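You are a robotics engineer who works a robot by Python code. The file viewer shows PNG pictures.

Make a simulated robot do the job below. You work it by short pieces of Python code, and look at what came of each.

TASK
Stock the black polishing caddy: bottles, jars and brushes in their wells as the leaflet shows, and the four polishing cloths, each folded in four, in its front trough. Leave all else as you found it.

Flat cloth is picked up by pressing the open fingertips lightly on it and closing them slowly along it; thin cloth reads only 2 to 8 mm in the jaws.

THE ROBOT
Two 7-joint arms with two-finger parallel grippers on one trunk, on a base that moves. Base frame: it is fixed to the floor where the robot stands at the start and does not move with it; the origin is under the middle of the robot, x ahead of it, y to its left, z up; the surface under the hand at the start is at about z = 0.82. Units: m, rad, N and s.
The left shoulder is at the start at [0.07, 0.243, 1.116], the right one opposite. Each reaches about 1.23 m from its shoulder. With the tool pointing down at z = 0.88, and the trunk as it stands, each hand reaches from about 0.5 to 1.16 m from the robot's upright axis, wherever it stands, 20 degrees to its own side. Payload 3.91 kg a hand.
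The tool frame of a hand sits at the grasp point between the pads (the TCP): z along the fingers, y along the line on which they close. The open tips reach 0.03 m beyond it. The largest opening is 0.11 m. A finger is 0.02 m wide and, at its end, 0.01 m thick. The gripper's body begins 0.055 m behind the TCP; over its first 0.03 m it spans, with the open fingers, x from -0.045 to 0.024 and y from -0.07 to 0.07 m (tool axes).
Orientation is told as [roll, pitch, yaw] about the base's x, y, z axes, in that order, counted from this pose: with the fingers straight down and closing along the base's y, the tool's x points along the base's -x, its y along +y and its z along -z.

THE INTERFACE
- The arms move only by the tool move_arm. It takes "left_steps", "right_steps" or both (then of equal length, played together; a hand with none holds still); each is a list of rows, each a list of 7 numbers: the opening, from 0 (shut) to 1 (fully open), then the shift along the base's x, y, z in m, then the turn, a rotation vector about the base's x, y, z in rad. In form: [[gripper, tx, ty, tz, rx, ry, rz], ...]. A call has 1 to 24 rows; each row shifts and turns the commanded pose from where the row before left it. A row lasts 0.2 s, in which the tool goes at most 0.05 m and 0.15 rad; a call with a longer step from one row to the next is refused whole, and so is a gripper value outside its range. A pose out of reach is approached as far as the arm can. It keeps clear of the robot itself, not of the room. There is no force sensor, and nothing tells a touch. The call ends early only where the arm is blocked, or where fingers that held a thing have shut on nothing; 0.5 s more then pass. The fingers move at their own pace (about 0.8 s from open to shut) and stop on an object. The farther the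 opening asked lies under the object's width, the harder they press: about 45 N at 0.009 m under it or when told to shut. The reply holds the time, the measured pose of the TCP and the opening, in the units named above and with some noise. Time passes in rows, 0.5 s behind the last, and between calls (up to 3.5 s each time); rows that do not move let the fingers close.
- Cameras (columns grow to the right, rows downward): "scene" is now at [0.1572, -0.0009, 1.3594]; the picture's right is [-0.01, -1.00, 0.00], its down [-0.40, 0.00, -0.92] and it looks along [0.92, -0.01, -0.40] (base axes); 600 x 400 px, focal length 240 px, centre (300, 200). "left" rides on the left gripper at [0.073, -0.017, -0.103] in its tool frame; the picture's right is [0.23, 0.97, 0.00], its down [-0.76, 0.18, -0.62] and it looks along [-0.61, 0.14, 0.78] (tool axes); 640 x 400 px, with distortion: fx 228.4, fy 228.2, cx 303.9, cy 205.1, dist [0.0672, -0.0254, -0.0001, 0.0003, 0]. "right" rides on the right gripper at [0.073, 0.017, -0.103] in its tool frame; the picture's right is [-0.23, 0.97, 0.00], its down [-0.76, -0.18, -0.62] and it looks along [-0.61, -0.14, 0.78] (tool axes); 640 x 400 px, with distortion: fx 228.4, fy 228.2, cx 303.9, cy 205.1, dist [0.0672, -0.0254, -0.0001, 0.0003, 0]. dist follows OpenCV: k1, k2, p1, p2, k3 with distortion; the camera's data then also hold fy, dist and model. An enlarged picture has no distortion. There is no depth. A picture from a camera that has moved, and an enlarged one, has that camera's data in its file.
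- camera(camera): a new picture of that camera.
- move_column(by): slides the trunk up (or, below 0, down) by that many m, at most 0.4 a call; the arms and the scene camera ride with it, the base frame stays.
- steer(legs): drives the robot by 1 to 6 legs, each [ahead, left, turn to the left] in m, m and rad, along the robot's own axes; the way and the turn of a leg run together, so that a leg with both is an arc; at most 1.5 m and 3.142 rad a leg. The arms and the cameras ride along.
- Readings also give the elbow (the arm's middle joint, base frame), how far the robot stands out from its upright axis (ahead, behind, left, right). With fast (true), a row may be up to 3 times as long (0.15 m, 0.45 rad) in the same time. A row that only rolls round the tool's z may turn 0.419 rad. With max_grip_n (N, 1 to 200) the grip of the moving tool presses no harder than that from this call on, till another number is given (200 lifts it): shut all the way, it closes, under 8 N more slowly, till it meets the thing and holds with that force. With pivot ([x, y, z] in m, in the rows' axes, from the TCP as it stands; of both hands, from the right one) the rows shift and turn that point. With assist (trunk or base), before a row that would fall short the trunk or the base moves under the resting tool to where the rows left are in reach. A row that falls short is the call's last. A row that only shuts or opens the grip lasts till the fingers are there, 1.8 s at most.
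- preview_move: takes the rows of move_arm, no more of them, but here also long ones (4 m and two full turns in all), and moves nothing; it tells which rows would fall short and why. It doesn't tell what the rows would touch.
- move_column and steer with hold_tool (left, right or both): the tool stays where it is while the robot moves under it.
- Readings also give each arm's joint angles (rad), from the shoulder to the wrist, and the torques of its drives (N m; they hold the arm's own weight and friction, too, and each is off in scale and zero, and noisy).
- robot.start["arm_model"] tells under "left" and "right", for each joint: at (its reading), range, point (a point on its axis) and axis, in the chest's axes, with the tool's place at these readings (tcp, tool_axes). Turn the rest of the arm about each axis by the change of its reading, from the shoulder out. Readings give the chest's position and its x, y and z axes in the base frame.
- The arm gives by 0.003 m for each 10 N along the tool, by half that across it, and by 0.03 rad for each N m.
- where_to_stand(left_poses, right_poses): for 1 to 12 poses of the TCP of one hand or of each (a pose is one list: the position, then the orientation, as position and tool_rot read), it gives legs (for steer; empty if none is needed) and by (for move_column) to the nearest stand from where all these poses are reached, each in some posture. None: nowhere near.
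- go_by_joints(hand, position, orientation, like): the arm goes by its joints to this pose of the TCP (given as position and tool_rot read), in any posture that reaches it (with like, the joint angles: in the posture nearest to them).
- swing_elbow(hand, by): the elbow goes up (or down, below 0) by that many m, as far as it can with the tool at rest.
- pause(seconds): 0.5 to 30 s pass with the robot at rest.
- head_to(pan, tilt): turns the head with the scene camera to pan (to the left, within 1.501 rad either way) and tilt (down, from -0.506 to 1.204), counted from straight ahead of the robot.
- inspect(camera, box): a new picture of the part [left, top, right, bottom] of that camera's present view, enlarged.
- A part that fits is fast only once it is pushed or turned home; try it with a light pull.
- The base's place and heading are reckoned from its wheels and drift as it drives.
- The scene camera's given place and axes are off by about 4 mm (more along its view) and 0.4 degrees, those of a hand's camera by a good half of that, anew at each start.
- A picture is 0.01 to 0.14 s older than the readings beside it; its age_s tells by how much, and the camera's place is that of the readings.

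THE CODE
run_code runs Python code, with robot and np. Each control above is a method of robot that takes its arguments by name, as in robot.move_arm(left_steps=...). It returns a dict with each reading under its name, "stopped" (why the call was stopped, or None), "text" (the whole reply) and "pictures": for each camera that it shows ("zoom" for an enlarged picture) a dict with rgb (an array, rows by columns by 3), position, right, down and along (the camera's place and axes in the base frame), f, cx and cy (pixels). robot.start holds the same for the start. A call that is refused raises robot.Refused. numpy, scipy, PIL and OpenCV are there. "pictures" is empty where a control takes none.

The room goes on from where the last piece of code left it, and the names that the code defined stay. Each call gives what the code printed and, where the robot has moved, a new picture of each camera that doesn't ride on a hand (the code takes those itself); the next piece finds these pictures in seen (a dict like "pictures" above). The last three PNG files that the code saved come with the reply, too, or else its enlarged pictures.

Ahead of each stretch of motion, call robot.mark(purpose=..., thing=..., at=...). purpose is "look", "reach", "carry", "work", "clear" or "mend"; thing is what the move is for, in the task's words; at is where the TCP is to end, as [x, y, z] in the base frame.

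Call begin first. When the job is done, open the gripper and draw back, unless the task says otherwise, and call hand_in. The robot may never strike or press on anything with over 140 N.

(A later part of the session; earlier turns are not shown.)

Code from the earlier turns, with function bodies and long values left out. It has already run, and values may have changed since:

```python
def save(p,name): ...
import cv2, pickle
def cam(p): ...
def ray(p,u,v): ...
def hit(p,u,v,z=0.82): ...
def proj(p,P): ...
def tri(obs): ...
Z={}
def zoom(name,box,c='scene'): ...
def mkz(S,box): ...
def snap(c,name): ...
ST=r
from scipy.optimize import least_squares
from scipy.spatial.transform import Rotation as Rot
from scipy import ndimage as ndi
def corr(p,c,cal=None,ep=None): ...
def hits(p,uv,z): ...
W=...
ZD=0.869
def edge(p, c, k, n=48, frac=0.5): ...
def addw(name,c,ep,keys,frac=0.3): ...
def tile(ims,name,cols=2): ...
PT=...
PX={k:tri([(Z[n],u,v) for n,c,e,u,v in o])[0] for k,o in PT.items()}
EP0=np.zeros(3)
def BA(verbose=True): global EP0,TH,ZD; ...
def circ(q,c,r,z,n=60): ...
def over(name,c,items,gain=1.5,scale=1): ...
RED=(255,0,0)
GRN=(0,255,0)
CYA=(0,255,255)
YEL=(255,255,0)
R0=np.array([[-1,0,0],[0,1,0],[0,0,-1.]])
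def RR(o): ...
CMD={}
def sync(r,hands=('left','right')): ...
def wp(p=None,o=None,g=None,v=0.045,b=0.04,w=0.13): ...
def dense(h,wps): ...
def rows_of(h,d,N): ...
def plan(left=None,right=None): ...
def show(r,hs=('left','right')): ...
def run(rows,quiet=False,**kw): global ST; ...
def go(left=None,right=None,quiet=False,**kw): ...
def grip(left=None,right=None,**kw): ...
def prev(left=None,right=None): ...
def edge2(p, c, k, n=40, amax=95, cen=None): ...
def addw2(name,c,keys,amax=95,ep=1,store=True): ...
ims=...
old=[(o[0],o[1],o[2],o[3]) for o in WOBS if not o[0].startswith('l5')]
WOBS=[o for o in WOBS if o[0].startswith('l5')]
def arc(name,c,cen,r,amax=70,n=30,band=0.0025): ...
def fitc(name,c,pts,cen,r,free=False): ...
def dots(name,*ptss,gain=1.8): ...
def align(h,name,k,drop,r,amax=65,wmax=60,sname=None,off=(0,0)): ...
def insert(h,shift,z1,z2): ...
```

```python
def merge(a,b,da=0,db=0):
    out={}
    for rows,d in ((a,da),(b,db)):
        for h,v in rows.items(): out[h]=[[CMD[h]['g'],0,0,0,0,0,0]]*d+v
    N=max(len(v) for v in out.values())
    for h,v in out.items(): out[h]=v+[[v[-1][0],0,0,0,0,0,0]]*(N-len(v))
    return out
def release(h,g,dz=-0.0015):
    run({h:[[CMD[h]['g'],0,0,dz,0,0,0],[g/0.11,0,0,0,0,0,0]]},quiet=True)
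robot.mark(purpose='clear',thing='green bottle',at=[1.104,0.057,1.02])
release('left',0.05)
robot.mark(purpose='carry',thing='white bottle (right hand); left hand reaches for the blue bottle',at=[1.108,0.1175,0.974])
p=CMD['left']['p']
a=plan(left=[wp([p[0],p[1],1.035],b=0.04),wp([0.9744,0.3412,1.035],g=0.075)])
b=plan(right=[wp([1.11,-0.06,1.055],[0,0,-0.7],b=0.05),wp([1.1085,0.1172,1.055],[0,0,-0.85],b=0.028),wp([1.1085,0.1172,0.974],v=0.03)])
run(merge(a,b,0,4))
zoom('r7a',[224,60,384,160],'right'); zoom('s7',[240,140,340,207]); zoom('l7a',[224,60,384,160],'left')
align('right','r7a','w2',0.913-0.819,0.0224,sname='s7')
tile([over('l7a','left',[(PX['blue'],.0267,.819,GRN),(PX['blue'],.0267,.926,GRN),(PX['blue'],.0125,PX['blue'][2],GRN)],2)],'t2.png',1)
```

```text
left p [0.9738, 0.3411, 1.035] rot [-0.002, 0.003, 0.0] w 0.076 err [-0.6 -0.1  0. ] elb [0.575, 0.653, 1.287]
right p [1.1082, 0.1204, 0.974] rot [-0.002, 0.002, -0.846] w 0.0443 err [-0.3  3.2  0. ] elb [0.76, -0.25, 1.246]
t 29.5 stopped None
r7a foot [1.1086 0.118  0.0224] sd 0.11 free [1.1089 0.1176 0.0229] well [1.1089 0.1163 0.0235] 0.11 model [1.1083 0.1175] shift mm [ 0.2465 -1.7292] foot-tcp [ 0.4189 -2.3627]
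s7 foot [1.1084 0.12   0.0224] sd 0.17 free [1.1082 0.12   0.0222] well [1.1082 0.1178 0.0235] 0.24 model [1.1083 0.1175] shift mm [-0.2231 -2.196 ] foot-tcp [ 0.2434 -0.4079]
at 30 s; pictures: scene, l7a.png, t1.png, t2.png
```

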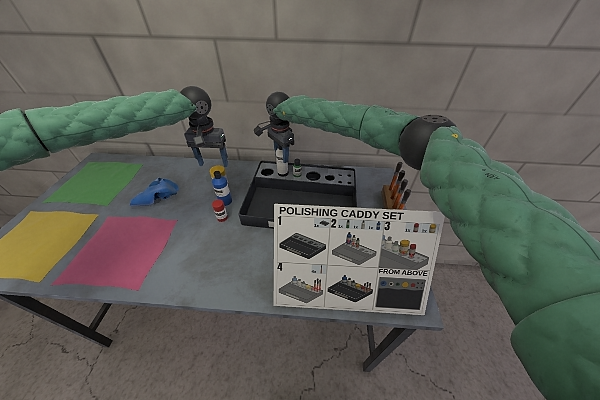

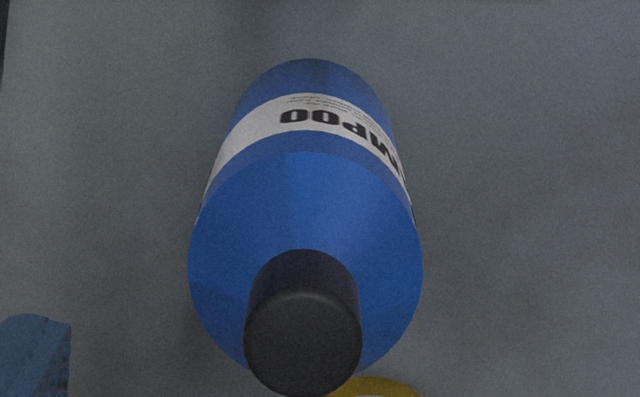

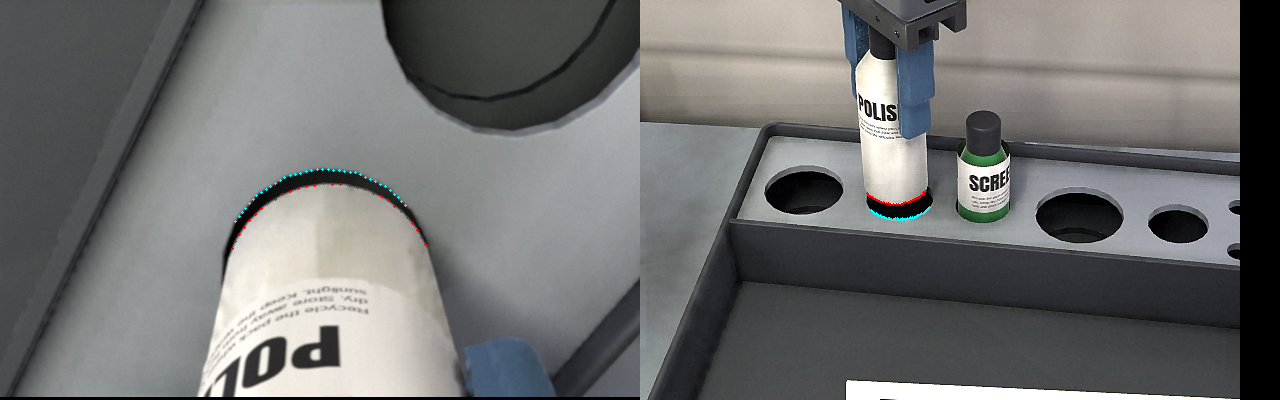

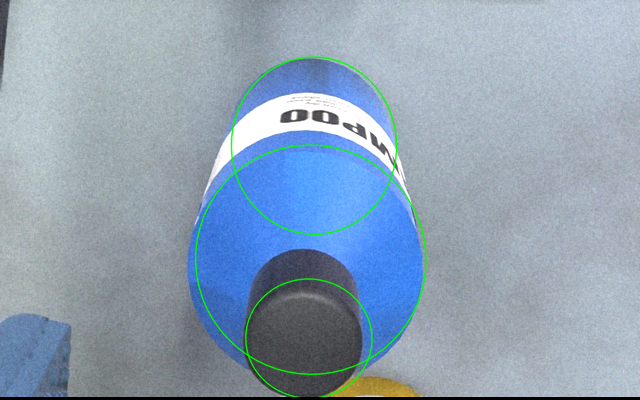

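```python
print(cam(Z['r7a'])['position'])
r=robot.camera(camera='right'); print(r.keys(), r['pictures']['right']['position'])
zoom('r7a',[224,60,384,160],'right'); zoom('s7',[240,140,340,207])
def tcp_of(h,p=None):
    p=robot.camera(camera=h)['pictures'][h] if p is None else p
    s=1 if h=='left' else -1
    Ct=np.array([[s*0.2279,0.9737,0],[-0.7626,s*0.1779,-0.6219],[-0.6053,s*0.1426,0.7831]]).T
    Rt=np.array([p['right'],p['down'],p['along']]).T@np.linalg.inv(Ct)
    return p['position']-Rt@[0.073,-s*0.017,-0.103],Rot.from_matrix(Rt@R0.T).as_euler('xyz')
print(tcp_of('right'),tcp_of('left'))
align('right','r7a','w2',0.913-0.819,0.0224,sname='s7')
```

```text
[1.0725 0.1855 1.0764]
dict_keys(['stopped', 'text', 'taken', 'pictures']) [1.0725 0.1855 1.0764]
(array([1.1081, 0.1195, 0.9734]), array([-0.002 ,  0.0006, -0.8449])) (array([0.974 , 0.3412, 1.0352]), array([-0.0021,  0.0025, -0.0008]))
r7a foot [1.1086 0.118  0.0224] sd 0.11 free [1.1089 0.1176 0.0229] well [1.1089 0.1163 0.0235] 0.11 model [1.1083 0.1175] shift mm [ 0.2398 -1.7294] foot-tcp [ 0.4203 -2.3631]
s7 foot [1.1084 0.12   0.0224] sd 0.18 free [1.1082 0.12   0.0222] well [1.1082 0.1178 0.0235] 0.24 model [1.1083 0.1175] shift mm [-0.2173 -2.2077] foot-tcp [ 0.2393 -0.3949]
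at 30 s; pictures: r7a.png, s7.png, t1.png
```

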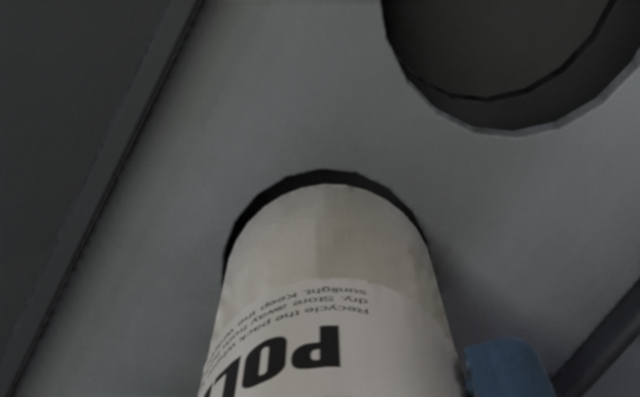

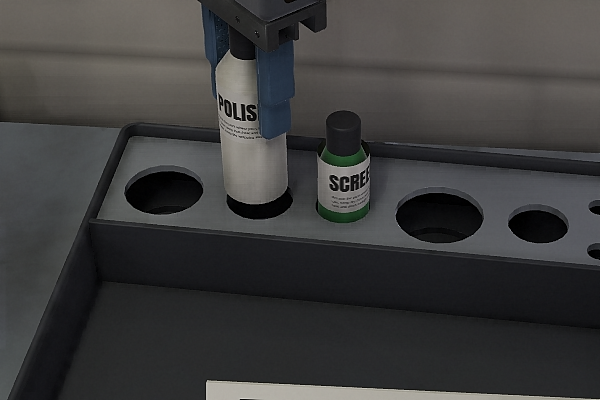

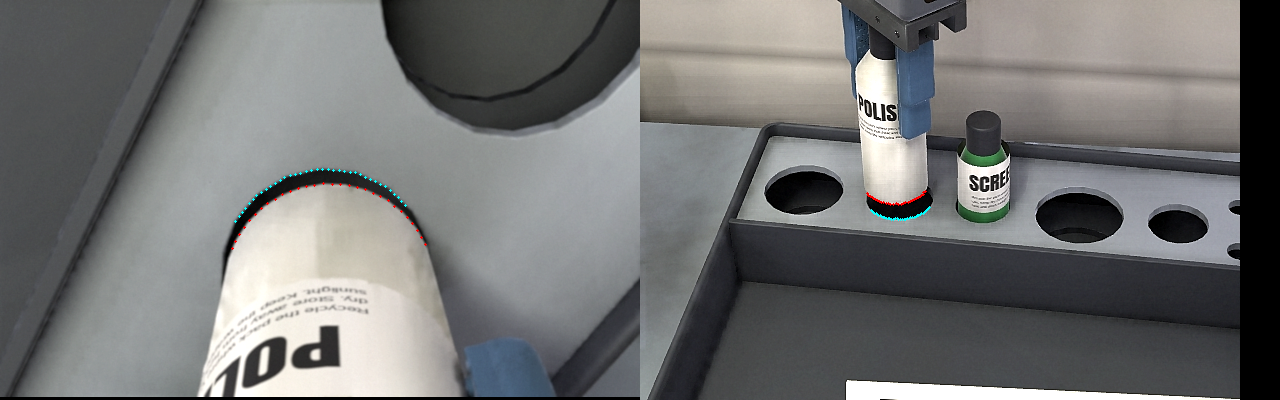

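```python
def insert(h,shift,z1,z2,pre=0.006):
    tgt=tcp_of(h)[0][:2]+shift
    p=CMD[h]['p']; t0=np.array(ST[h+'_joint torques']); e0=ST[h+'_position'][2]-p[2]
    go(**{h:[wp([p[0]+shift[0],p[1]+shift[1],p[2]-pre],v=0.01)]},quiet=True)
    e=tgt-tcp_of(h)[0][:2]; print('left over mm',e*1000); e=e if np.linalg.norm(e)>0.0005 else 0*e
    p=CMD[h]['p']; x,y=p[:2]+e
    go(**{h:[wp([x,y,p[2]-0.001],v=0.002,b=0.0),wp([x,y,z1],v=0.008)]})
    print('dtorque',np.array(ST[h+'_joint torques'])-t0,'off',1000*(tgt-tcp_of(h)[0][:2]))
    if ST[h+'_position'][2]-z1-e0>0.002: raise RuntimeError('does not enter')
    go(**{h:[wp([x,y,z2],v=0.015)]})
    print('dtorque',np.array(ST[h+'_joint torques'])-t0)
robot.mark(purpose='carry',thing='white bottle',at=[1.108,0.118,0.917])
insert('right',np.array([0.0003,-0.002]),0.957,0.917)
zoom('s8',[240,140,340,207])
```

```text
left over mm [0.626  0.3603]
right p [1.1082, 0.1188, 0.9568] rot [-0.002, 0.002, -0.845] w 0.0443 err [-1.2  3.2 -0.2] elb [0.759, -0.248, 1.237]
t 31.1 stopped None
dtorque [-0.38  0.54 -0.19 -0.47  0.04 -0.11  0.06] off [ 0.4762 -0.3515]
right p [1.1089, 0.118, 0.918] rot [-0.002, 0.002, -0.847] w 0.0443 err [-0.5  2.4  1. ] elb [0.755, -0.24, 1.216]
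t 32.2 stopped None
dtorque [-2.47 -0.95 -0.12 -0.69  0.05 -0.3  -0.06]
at 32 s; pictures: scene, s8.png
```

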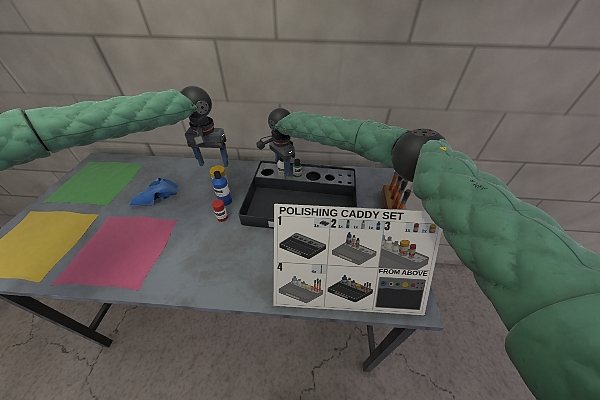

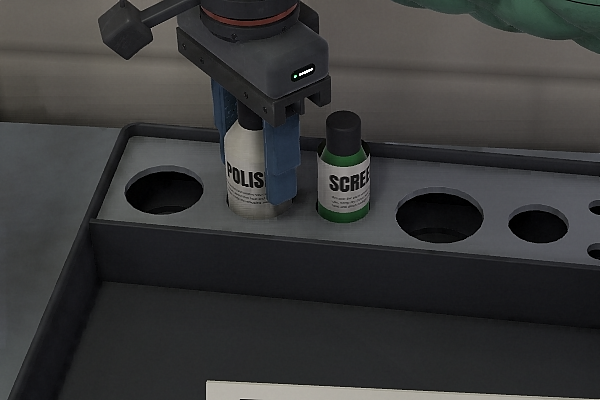

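```python
robot.mark(purpose='clear',thing='white bottle',at=[1.108,0.118,1.05])
grip(right=0.058,quiet=True)
CMD['right']['p']+=np.array([-0.0004,0.0012,0])
robot.mark(purpose='reach',thing='blue bottle (left hand); right hand goes above the brushes',at=[0.975,0.3403,0.922])
p=CMD['right']['p']
a=plan(left=[wp([0.9752,0.3403,0.922],g=0.072,v=0.03)])
b=plan(right=[wp([p[0],p[1],1.06],b=0.04),wp([1.0404,-0.3256,1.07],[0,0,-np.pi/2],g=0.04)])
a['left']+=[[0.043/0.11,0,0,0,0,0,0]]*5
run(merge(a,b,0,0))
assert ST['left_grip_width']>0.05
robot.mark(purpose='carry',thing='blue bottle',at=[1.114,0.187,0.983])
go(left=[wp([0.9752,0.3403,1.025],b=0.025),wp([1.114,0.1872,1.025],[0,0,-0.85],b=0.025),wp([1.114,0.1872,0.983],v=0.025)])
zoom('l9a',[224,60,384,160],'left'); zoom('s9',[230,140,330,207]); snap('right','r9')
align('left','l9a','w1',0.922-0.819,0.0268,sname='s9')
```

```text
left p [0.9746, 0.3393, 0.9229] rot [-0.002, 0.002, 0.0] w 0.0534 err [-0.6 -1.   0.9] elb [0.582, 0.642, 1.241]
right p [1.0399, -0.3261, 1.0703] rot [-0.002, 0.002, -1.571] w 0.0412 err [-0.5 -0.5  0.3] elb [0.618, -0.613, 1.303]
t 36.8 stopped None
left p [1.1131, 0.1883, 0.9831] rot [0.004, -0.002, -0.848] w 0.0534 err [-0.9  1.1  0.1] elb [0.703, 0.488, 1.257]
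t 40.2 stopped None
l9a foot [1.1137 0.1878 0.0268] sd 0.06 free [1.1139 0.1876 0.027 ] well [1.1137 0.1881 0.028 ] 0.12 model [1.114  0.1873] shift mm [-0.0073  0.3227] foot-tcp [ 0.5699 -0.5455]
s9 foot [1.1128 0.187  0.0268] sd 0.25 free [1.1124 0.1869 0.0265] well [1.1139 0.1877 0.028 ] 0.23 model [1.114  0.1873] shift mm [1.1121 0.6607] foot-tcp [-0.2942 -1.2879]
at 40 s; pictures: scene, s9.png, r9.png, t1.png
```

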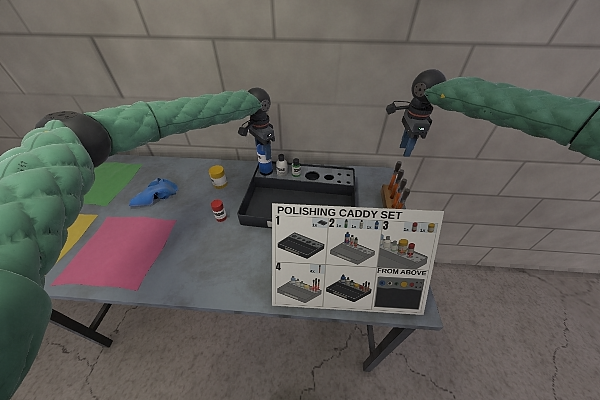

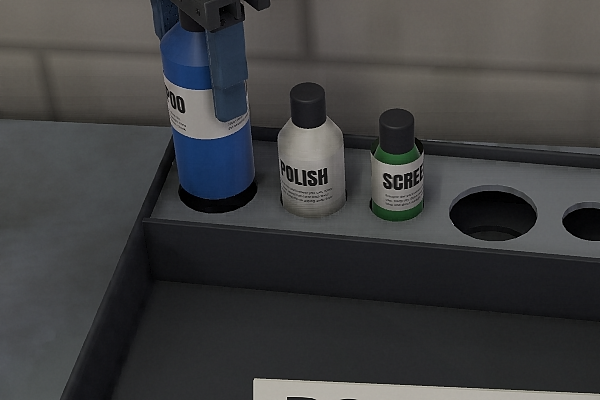

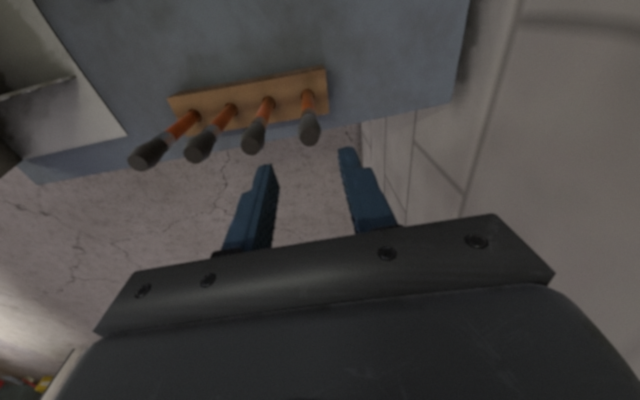

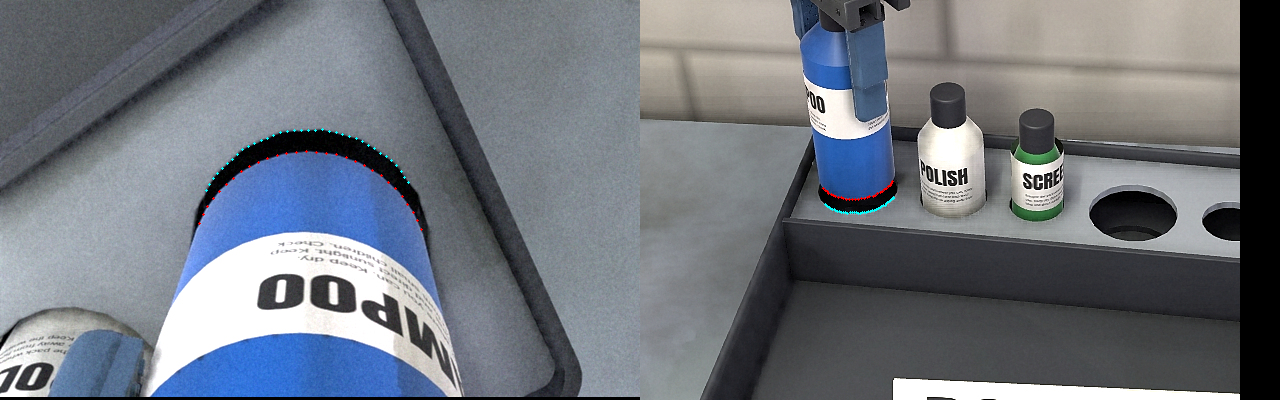

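```python
def insert2(h,shift,z1,z2):
    p=CMD[h]['p']; x,y=p[0]+shift[0],p[1]+shift[1]; t0=np.array(ST[h+'_joint torques']); e0=ST[h+'_position'][2]-p[2]
    go(**{h:[wp([x,y,p[2]-0.003],v=0.01,b=0.0),wp([x,y,z1],v=0.008)]})
    d=np.array(ST[h+'_joint torques'])-t0; print('dtorque',d)
    if ST[h+'_position'][2]-z1-e0>0.002 or d[0]<-6: raise RuntimeError('does not enter')
    go(**{h:[wp([x,y,z2],v=0.015)]})
    d=np.array(ST[h+'_joint torques'])-t0; print('dtorque',d)
    if ST[h+'_position'][2]-z2-e0>0.004: raise RuntimeError('not seated')
robot.mark(purpose='carry',thing='blue bottle',at=[1.114,0.188,0.927])
insert2('left',[-0.0001,0.0005],0.966,0.9265)
robot.mark(purpose='clear',thing='blue bottle',at=[1.114,0.188,1.05])
grip(left=0.066,quiet=True)
robot.mark(purpose='reach',thing='red jar',at=[0.8863,0.3285,0.96])
p=CMD['left']['p']
go(left=[wp([p[0],p[1],1.05],b=0.03),wp([0.8868,0.3282,1.02],[0,0,0],g=0.062,b=0.04),wp([0.8868,0.3282,0.96])])
zoom('l10a',[224,80,384,180],'left'); zoom('s10',[240,140,340,207])
tile([over('l10a','left',[(PX['red'],.02,.819,GRN),(PX['red'],.02,PX['red'][2],GRN)],2)],'t2.png',1)
```

```text
left p [1.1134, 0.1887, 0.9657] rot [0.004, -0.002, -0.848] w 0.0534 err [-0.5  1.  -0.3] elb [0.703, 0.485, 1.248]
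t 41.5 stopped None
dtorque [ 0.82  0.98 -0.98  0.33 -0.12  0.07  0.03]
left p [1.1127, 0.1884, 0.928] rot [0.002, 0.0, -0.848] w 0.0534 err [-1.2  0.7  1.5] elb [0.704, 0.478, 1.232]
t 42.6 stopped None
dtorque [-2.14  0.62 -2.24  0.56 -0.13  0.34 -0.04]
left p [0.8863, 0.3284, 0.9598] rot [-0.002, -0.004, 0.0] w 0.0635 err [-0.5  0.2 -0.2] elb [0.534, 0.682, 1.259]
t 46.7 stopped None
at 47 s; pictures: scene, l10a.png, s10.png, t2.png
```

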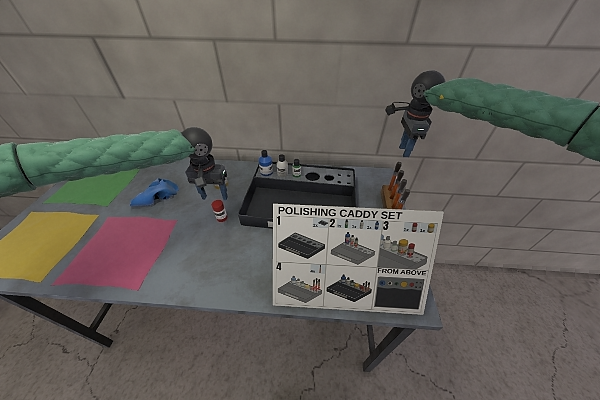

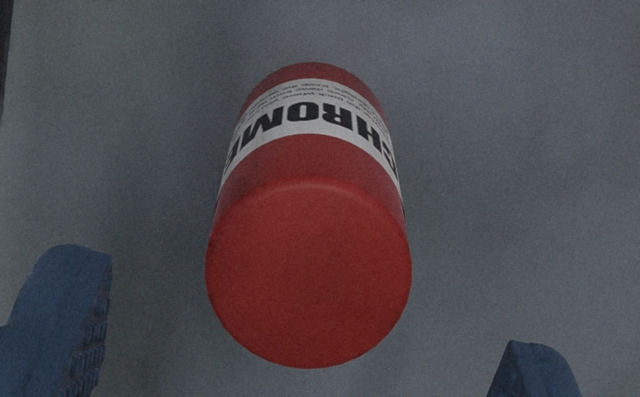

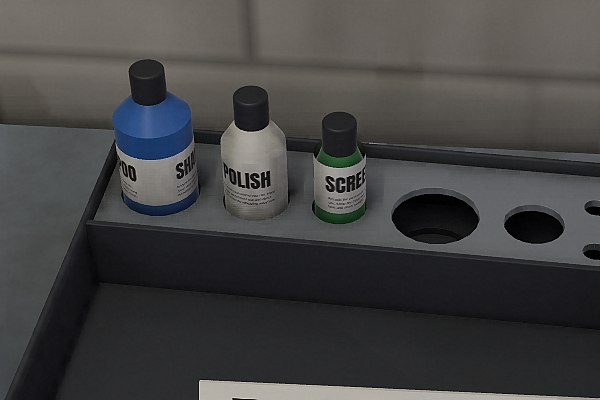

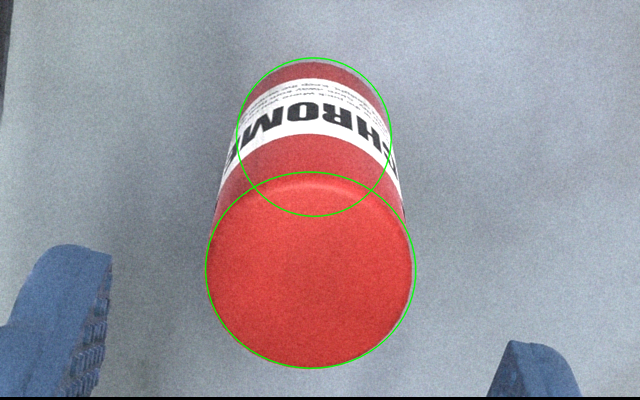

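```python
def pick(h,p,gopen,gclose,v=0.03):
    a=plan(**{h:[wp(p,g=gopen,v=v)]}); run(a,quiet=True); return grip(**{h:gclose})
pick('left',[0.887,0.3283,0.906],0.058,0.03)
robot.mark(purpose='carry',thing='red jar',at=[1.0924,-0.081,0.967])
go(left=[wp([0.887,0.3283,1.0],b=0.03),wp([0.99,0.02,1.0],b=0.1),wp([1.0928,-0.0822,1.0],b=0.025),wp([1.0928,-0.0822,0.967],v=0.025)])
zoom('l11a',[224,60,384,160],'left'); zoom('s11',[270,140,370,207])
align('left','l11a','w5',0.906-0.819,0.02,sname='s11')
```

```text
left p [0.8864, 0.3283, 0.9068] rot [-0.003, 0.0, -0.002] w 0.039 err [-0.6  0.   0.8] elb [0.54, 0.675, 1.24]
t 49.4 stopped None
left p [1.0923, -0.0813, 0.9669] rot [-0.002, 0.0, -0.002] w 0.039 err [-0.5  0.9 -0.1] elb [0.756, 0.3, 1.237]
t 53.5 stopped None
l11a foot [ 1.0931 -0.0815  0.02  ] sd 0.04 free [ 1.0932 -0.0815  0.0201] well [ 1.0923 -0.0801  0.0212] 0.09 model [ 1.0924 -0.0812] shift mm [-0.7517  1.421 ] foot-tcp [ 0.7781 -0.1945]
s11 foot [ 1.0926 -0.0823  0.02  ] sd 0.24 free [ 1.0921 -0.0823  0.0196] well [ 1.0923 -0.0807  0.0212] 0.11 model [ 1.0924 -0.0812] shift mm [-0.2708  1.5923] foot-tcp [ 0.259  -1.0113]
at 54 s; pictures: scene, l11a.png, s11.png, t1.png
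```

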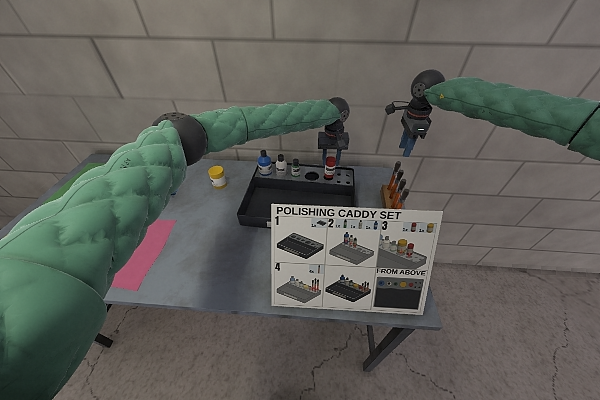

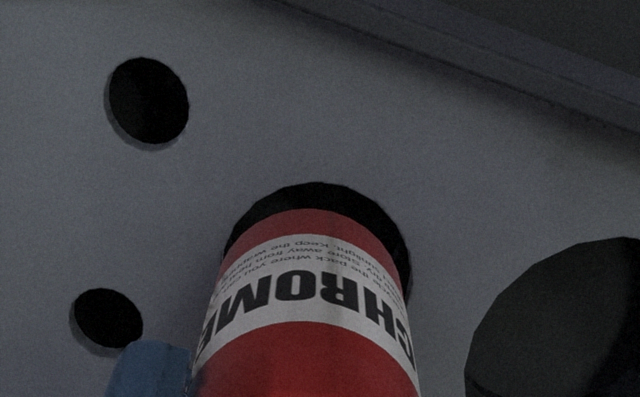

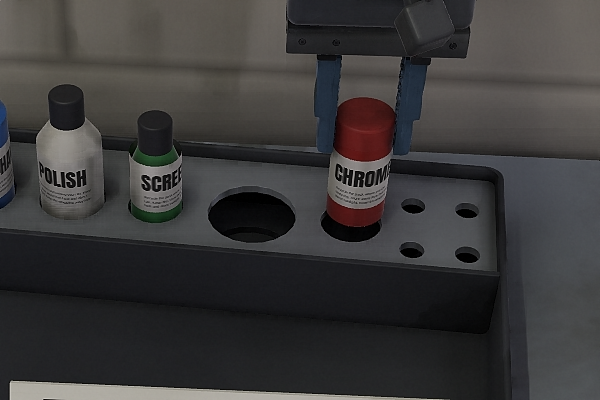

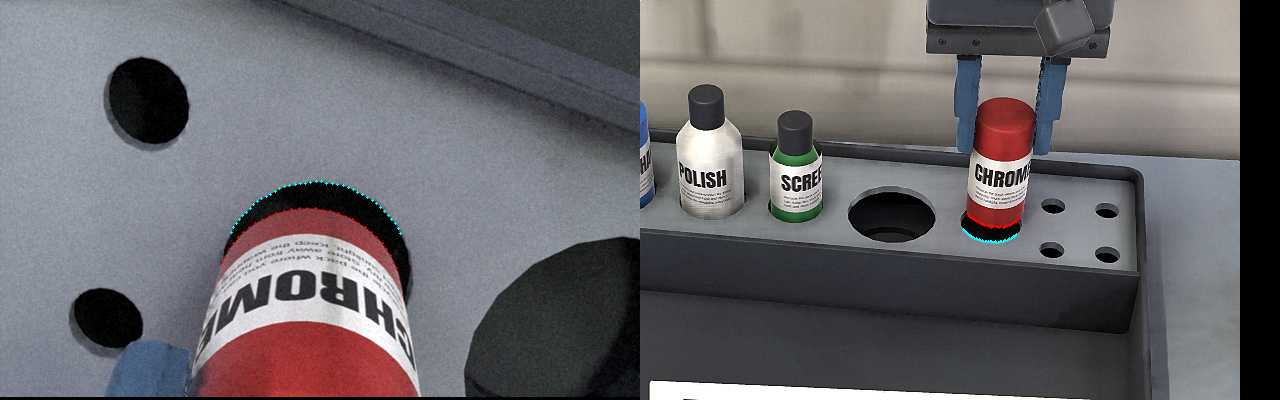

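```python
robot.mark(purpose='carry',thing='red jar',at=[1.092,-0.08,0.91])
insert2('left',[-0.0009,0.00145],0.950,0.910)
robot.mark(purpose='clear',thing='red jar',at=[1.092,-0.08,1.02])
grip(left=0.056,quiet=True)
robot.mark(purpose='reach',thing='yellow jar',at=[1.07,0.3835,0.965])
p=CMD['left']['p']
go(left=[wp([p[0],p[1],1.03],b=0.06),wp([1.07,0.3835,1.03],[0,0,0.2],g=0.082,b=0.05),wp([1.0703,0.3835,0.965])])
zoom('l12a',[224,90,384,190],'left'); zoom('s12',[260,140,360,207])
tile([over('l12a','left',[(PX['yel'],.03,.819,GRN),(PX['yel'],.03,PX['yel'][2],GRN)],2)],'t2.png',1)
```

```text
left p [1.0907, -0.08, 0.9497] rot [-0.002, 0.0, -0.002] w 0.039 err [-1.2  0.7 -0.3] elb [0.755, 0.299, 1.227]
t 54.8 stopped None
dtorque [ 0.65  0.83 -0.39 -0.93 -0.14  0.02  0.12]
left p [1.0909, -0.0798, 0.9117] rot [-0.002, -0.002, -0.002] w 0.039 err [-1.   0.9  1.7] elb [0.752, 0.292, 1.209]
t 56.0 stopped None
dtorque [-3.03  0.59 -2.01 -0.3  -0.07 -0.16  0.14]
left p [1.0702, 0.3835, 0.9644] rot [0.0, 0.0, 0.197] w 0.0819 err [-0.1  0.  -0.6] elb [0.618, 0.608, 1.25]
t 61.0 stopped None
at 61 s; pictures: scene, l12a.png, s12.png, t2.png
```

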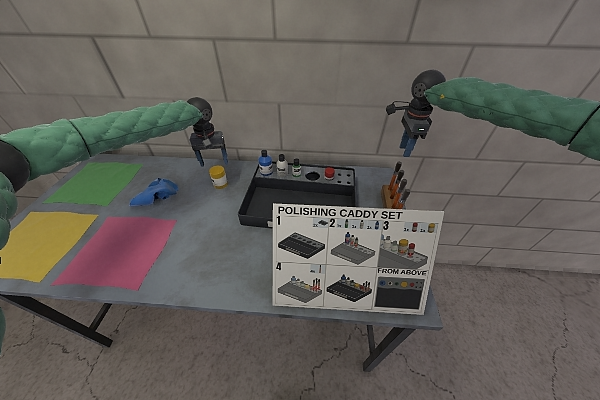

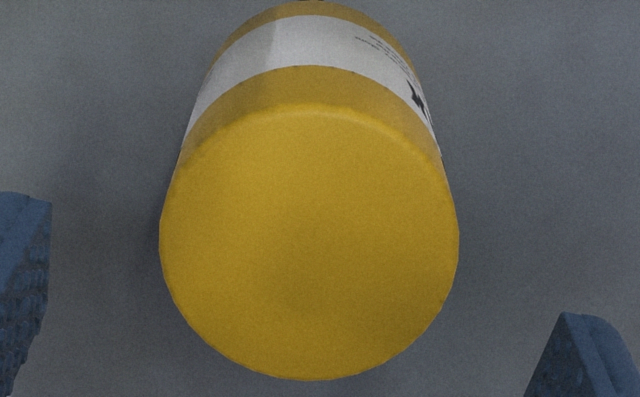

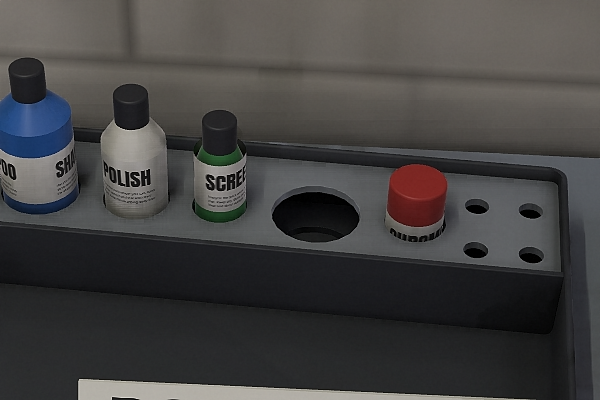

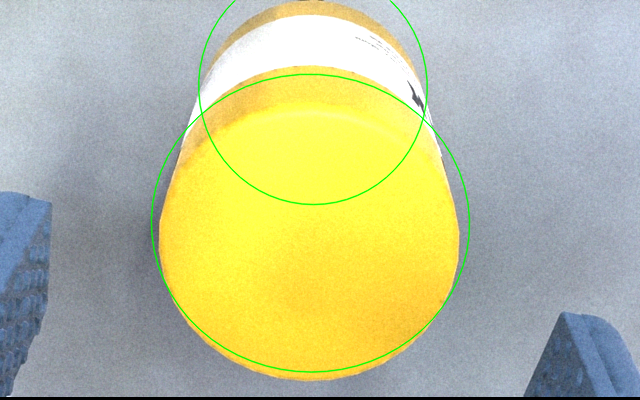

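```python
pick('left',[1.073,0.3842,0.91],0.078,0.048)
robot.mark(purpose='carry',thing='yellow jar',at=[1.098,-0.011,0.971])
go(left=[wp([1.073,0.3842,1.085],b=0.08),wp([1.0978,-0.011,1.085],[0,0,0.9],b=0.05),wp([1.0978,-0.011,0.971],v=0.03)])
zoom('l13a',[214,60,394,172],'left'); zoom('s13',[262,140,362,207])
align('left','l13a','w4',0.91-0.819,0.03,sname='s13')
```

```text
left p [1.0723, 0.3848, 0.9098] rot [0.0, 0.0, 0.199] w 0.0591 err [-0.7  0.6 -0.2] elb [0.622, 0.598, 1.227]
t 63.4 stopped None
left p [1.0967, -0.01, 0.9712] rot [0.002, -0.005, 0.897] w 0.0591 err [-1.1  1.   0.2] elb [0.747, 0.358, 1.241]
t 68.0 stopped None
l13a foot [ 1.0948 -0.0091  0.03  ] sd 1.21 free [ 1.0943 -0.0101  0.0291] well [ 1.0988 -0.0109  0.0311] 0.12 model [ 1.0979 -0.0113] shift mm [ 3.9553 -1.7488] foot-tcp [-1.8967  0.8932]
s13 foot [ 1.1007 -0.0074  0.03  ] sd 0.16 free [ 1.1011 -0.0073  0.0303] well [ 1.0979 -0.0109  0.0311] 0.2 model [ 1.0979 -0.0113] shift mm [-2.7583 -3.5782] foot-tcp [3.9821 2.6295]
at 68 s; pictures: scene, l13a.png, s13.png, t1.png
```

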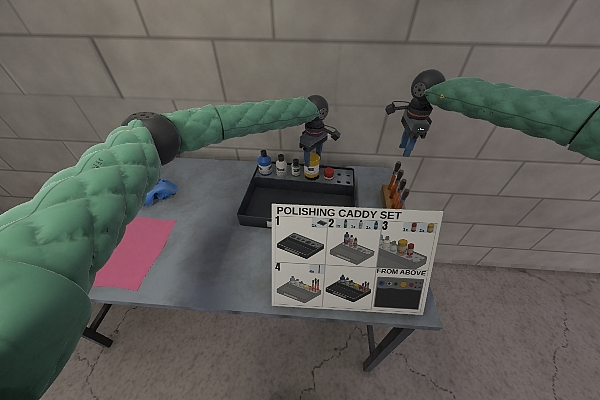

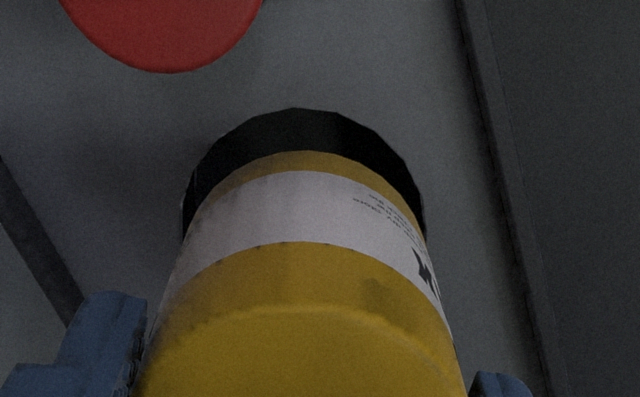

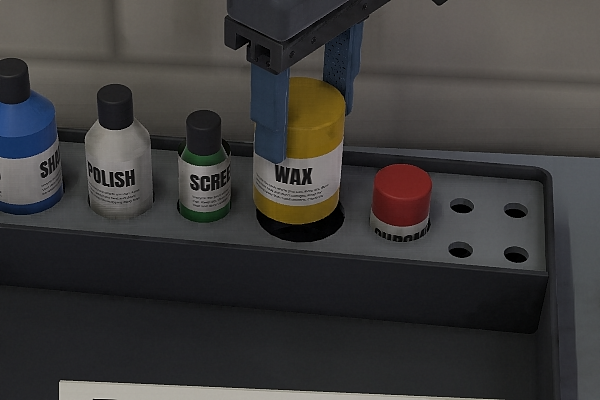

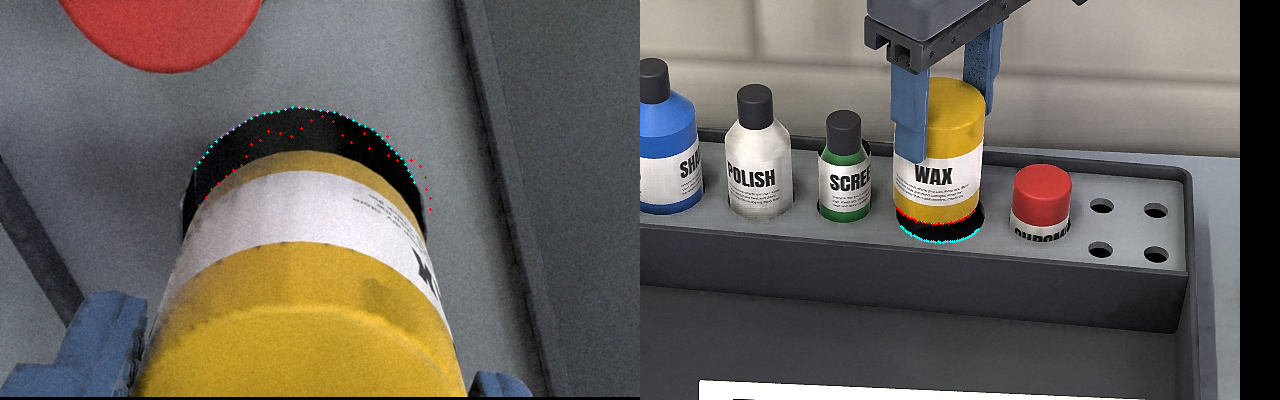

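```python
align('left','l13a','w4',0.91-0.819,0.03,sname='s13',off=(0.003,0.003))
c=(1.1003,-0.0074)
it=[(c,.03,0.880,GRN),(c,.03,0.880+.088,GRN)]
zoom('l13b',[184,90,424,240],'left')
tile([over('s13','scene',it),over('l13b','left',it)],'t2.png')
```

```text
l13a foot [ 1.1001 -0.0064  0.03  ] sd 0.09 free [ 1.1003 -0.006   0.0304] well [ 1.0988 -0.0109  0.0311] 0.12 model [ 1.0979 -0.0113] shift mm [-1.3083 -4.5032] foot-tcp [3.3669 3.6476]
s13 foot [ 1.1008 -0.0072  0.03  ] sd 0.16 free [ 1.1007 -0.0072  0.0299] well [ 1.0979 -0.0109  0.0311] 0.2 model [ 1.0979 -0.0113] shift mm [-2.8845 -3.7957] foot-tcp [4.1083 2.8469]
at 68 s; pictures: t1.png, l13b.png, t2.png
```

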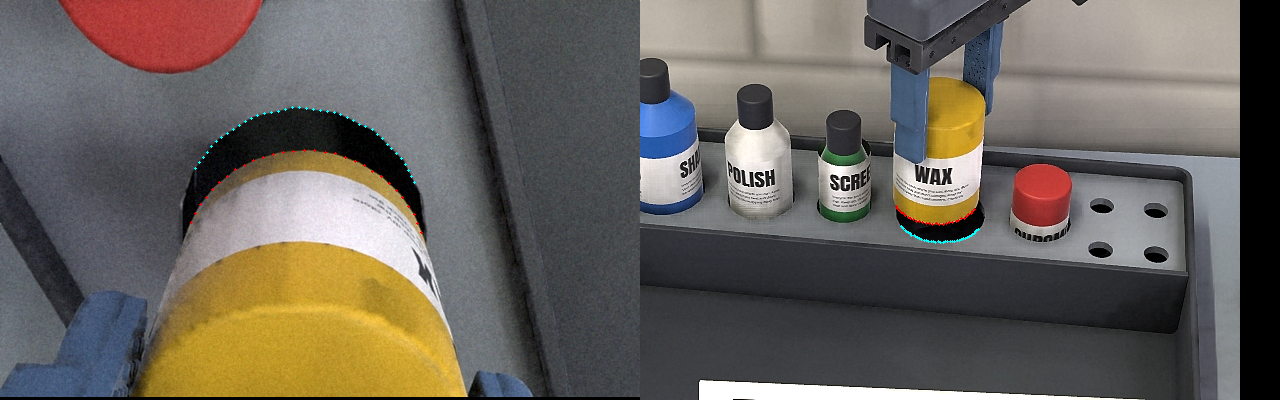

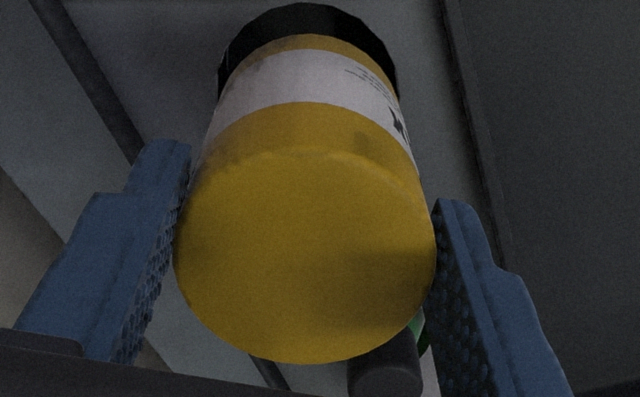

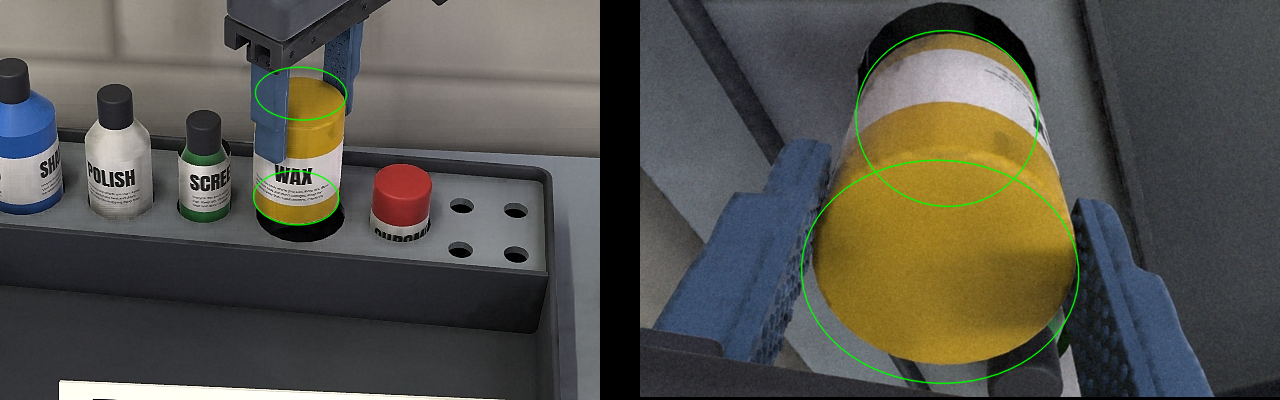

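```python
robot.mark(purpose='carry',thing='yellow jar',at=[1.096,-0.014,0.914])
p=CMD['left']['p']; x,y=p[0]-0.0012,p[1]-0.0041; t0=np.array(ST['left_joint torques']); a0=tcp_of('left')[0]
go(left=[wp([x,y,p[2]-0.003],v=0.005,b=0),wp([x,y,0.954],v=0.006)])
d=np.array(ST['left_joint torques'])-t0; print(d,1000*(tcp_of('left')[0]-a0))
assert ST['left_position'][2]<0.956 and d[0]>-6
go(left=[wp([x,y,0.9135],v=0.015)]); print(np.array(ST['left_joint torques'])-t0)
zoom('s14',[262,140,362,207])
zoom('r14a',[115,70,335,207],'right'); zoom('r14b',[250,65,370,155],'right')
```

```text
left p [1.0959, -0.0138, 0.9537] rot [0.002, -0.005, 0.897] w 0.0591 err [-0.7  1.3 -0.3] elb [0.747, 0.353, 1.231]
t 69.5 stopped None
[ 0.84 -0.03 -0.07  0.23  0.01  0.08 -0.1 ] [ -0.7884  -3.673  -17.4629]
left p [1.0958, -0.0141, 0.9141] rot [0.002, -0.004, 0.895] w 0.0591 err [-0.8  1.   0.6] elb [0.745, 0.345, 1.212]
t 70.7 stopped None
[-1.39  0.01 -1.43  0.93  0.   -0.01 -0.03]
at 71 s; pictures: scene, s14.png, r14a.png, r14b.png
```

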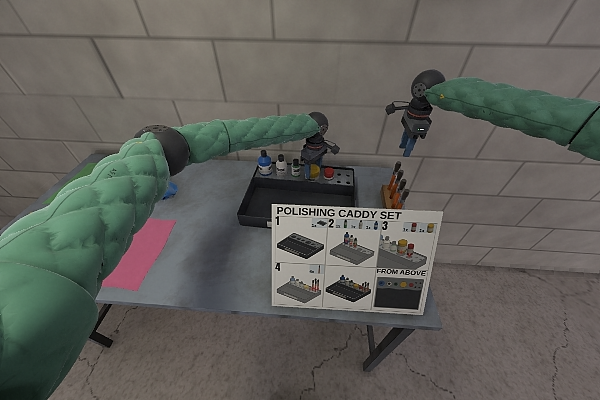

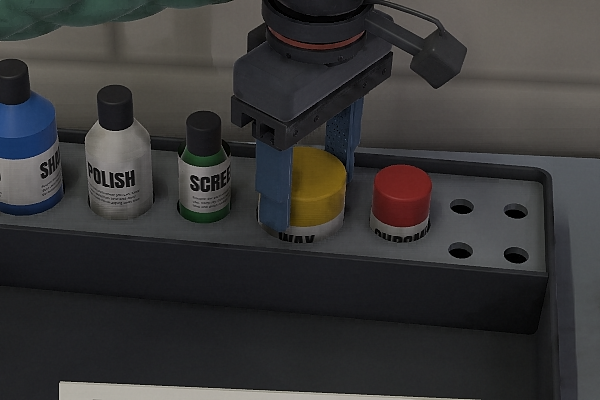

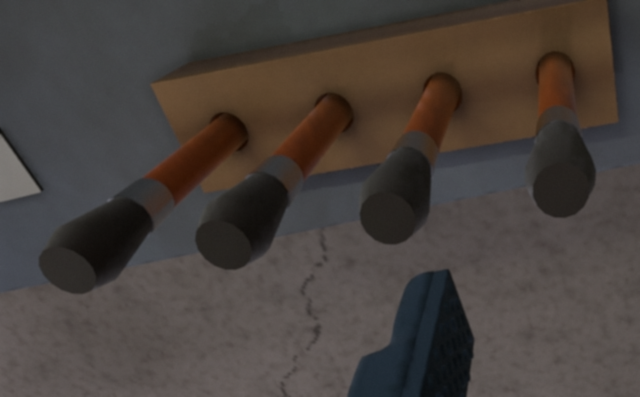

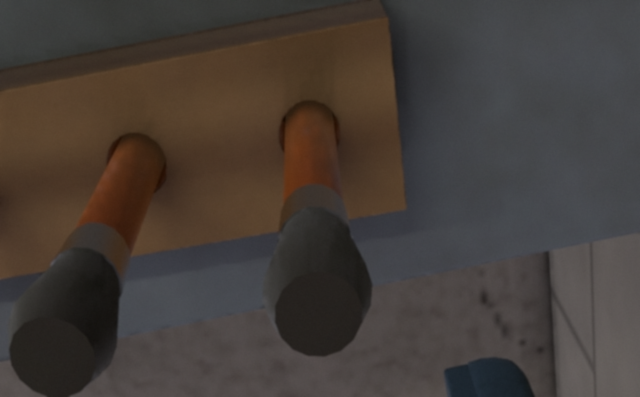

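```python
for k,uv in zip(['b1','b2','b3','b4'],[(67.5,270),(224,244),(388,216),(560,189)]): PT[k].append(('r14a','right',1,*uv))
PT['k4']=[('s2r','scene',1,329,263),('r14a','right',1,556,70)]
PT['k3']=[('s2r','scene',1,341,314),('r14a','right',1,443,92)]
PT['k2']=[('s2r','scene',1,354,371),('r14a','right',1,334,113)]
PT['yel']=PT['yel'][:0]+[('s2b','scene',1,280,56),('l2c','left',1,302,357)]
for n,c,k in [('r7a','right','w2'),('l9a','left','w1'),('l11a','left','w5'),('l13a','left','w4')]: WOBS.append((n,c,1,k,edge2(Z[n],c,k,amax=60)))
WOBS.append(('l11a','left',1,'hNL',edge2(Z['l11a'],'left','hNL'))); WOBS.append(('l11a','left',1,'hFL',edge2(Z['l11a'],'left','hFL')))
WOBS.append(('r7a','right',1,'w1',edge2(Z['r7a'],'right','w1',amax=180)[:0])); WOBS.pop()
BA(False)
it=[]
for b in ['b1','b2','b3','b4']: it+=[(PX[b],.0077,PX[b][2],GRN),(PX[b],.0097,PX[b][2]-0.012,CYA),(PX[b],.0072,.935,RED),(PX[b],.007,.87,YEL)]
tile([over('r14a','right',it),over('s2r','scene',it)],'t1.png')
```

```text
cost 52.5334961260173 CAL {'scene': array([-0.0015,  0.0022,  0.0066,  0.0023,  0.0029, -0.0038]), 'left': array([ 0.0023, -0.0006, -0.0018,  0.0006, -0.0002,  0.0009]), 'right': array([-0.0014, -0.0005, -0.0005,  0.0019,  0.0002,  0.004 ])} ep [ 0.0006 -0.0016  0.0014] ZD 0.8684331293751876 0.001629858494871399
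sd [1.2292 1.4597 0.9911 1.2899 1.1475 0.6884 0.3168 0.7536 0.9055 0.5864 0.4159 0.7577 0.4153 0.7378 0.9308 0.9847 0.747  1.0439 0.2517 1.1196 1.0167 1.1497
 0.7442 0.3619 0.3132 0.1487]
w1 [1.1142 0.1878 0.0281]
w2 [1.1084 0.1179 0.0235]
w3 [1.1034 0.0581 0.0189]
w4 [ 1.0979 -0.0107  0.0311]
w5 [ 1.0921 -0.0804  0.0211]
hFL [ 1.1126 -0.1251  0.0083]
hFR [ 1.1095 -0.163   0.0084]
hNL [ 1.0648 -0.1212  0.0084]
hNR [ 1.0617 -0.1591  0.0085]
red [0.8866 0.3292 0.9001]
blue [0.9748 0.3418 0.9669]
yel [1.0694 0.3838 0.907 ]
white [ 1.1496 -0.2438  0.9541]
green [0.6559 0.2107 0.9352]
b1 [ 0.8927 -0.3161  0.99  ]
b2 [ 0.9429 -0.3195  0.9901]
b3 [ 0.9931 -0.3226  0.9901]
b4 [ 1.0427 -0.3259  0.9904]
gNR [0.9317 0.81   0.8118]
pFR [0.8684 0.4955 0.8178]
k4 [ 1.0434 -0.3257  0.8577]
k3 [ 0.993  -0.3229  0.8582]
k2 [ 0.9423 -0.3203  0.8573]
at 71 s; pictures: t1.png
```

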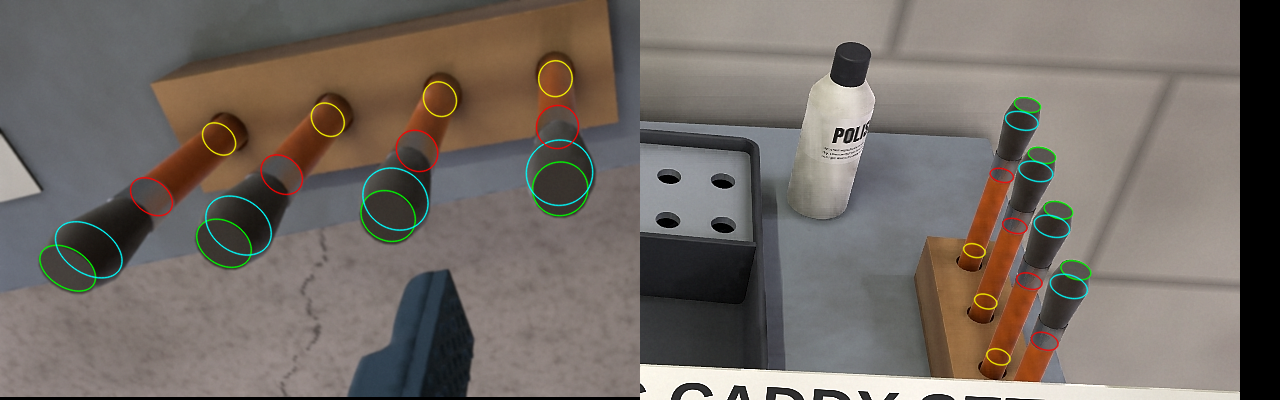

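```python
robot.mark(purpose='clear',thing='yellow jar',at=[0.9,0.5,1.15])
grip(left=0.072,quiet=True)
robot.mark(purpose='reach',thing='first brush (right hand); left hand draws back',at=[1.0427,-0.326,0.965])
p=CMD['left']['p']
a=plan(left=[wp([p[0],p[1],1.05],b=0.06),wp([0.9,0.5,1.15],[0,0,0],g=0.072)])
b=plan(right=[wp([1.043,-0.3255,1.035],g=0.034,v=0.02,b=0.01),wp([1.043,-0.3255,0.965],v=0.02)])
b['right']+=[[0.011/0.11,0,0,0,0,0,0]]*5
run(merge(a,b))
zoom('r15a',[214,60,394,240],'right')
```

```text
left p [0.8982, 0.5011, 1.151] rot [-0.002, -0.002, 0.005] w 0.072 err [-1.8  1.1  1. ] elb [0.445, 0.737, 1.322]
right p [1.0417, -0.3263, 0.9656] rot [0.003, -0.002, -1.569] w 0.0186 err [-1.3 -0.8  0.6] elb [0.623, -0.604, 1.258]
t 75.8 stopped None
at 76 s; pictures: scene, r15a.png
```

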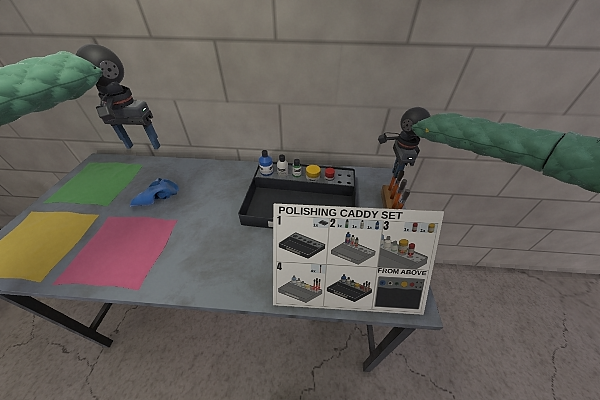

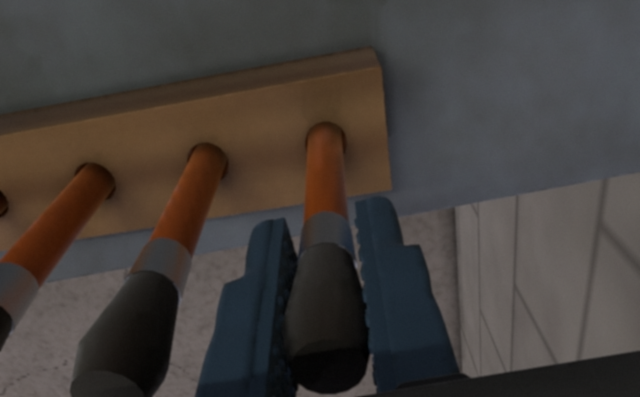

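```python
robot.mark(purpose='carry',thing='first brush',at=[1.11,-0.163,1.026])
go(right=[wp([1.043,-0.3255,1.06],v=0.025,b=0.03),wp([1.1103,-0.1635,1.06],b=0.025),wp([1.1103,-0.1635,1.026],v=0.02)])
zoom('r16a',[254,55,361,122],'right'); zoom('s16',[295,140,395,207]); snap('right','r16')
```

```text
right p [1.1092, -0.1643, 1.026] rot [-0.002, -0.002, -1.569] w 0.019 err [-1.1 -0.8  0. ] elb [0.709, -0.479, 1.276]
t 78.3 stopped None
at 78 s; pictures: scene, r16a.png, s16.png, r16.png
```

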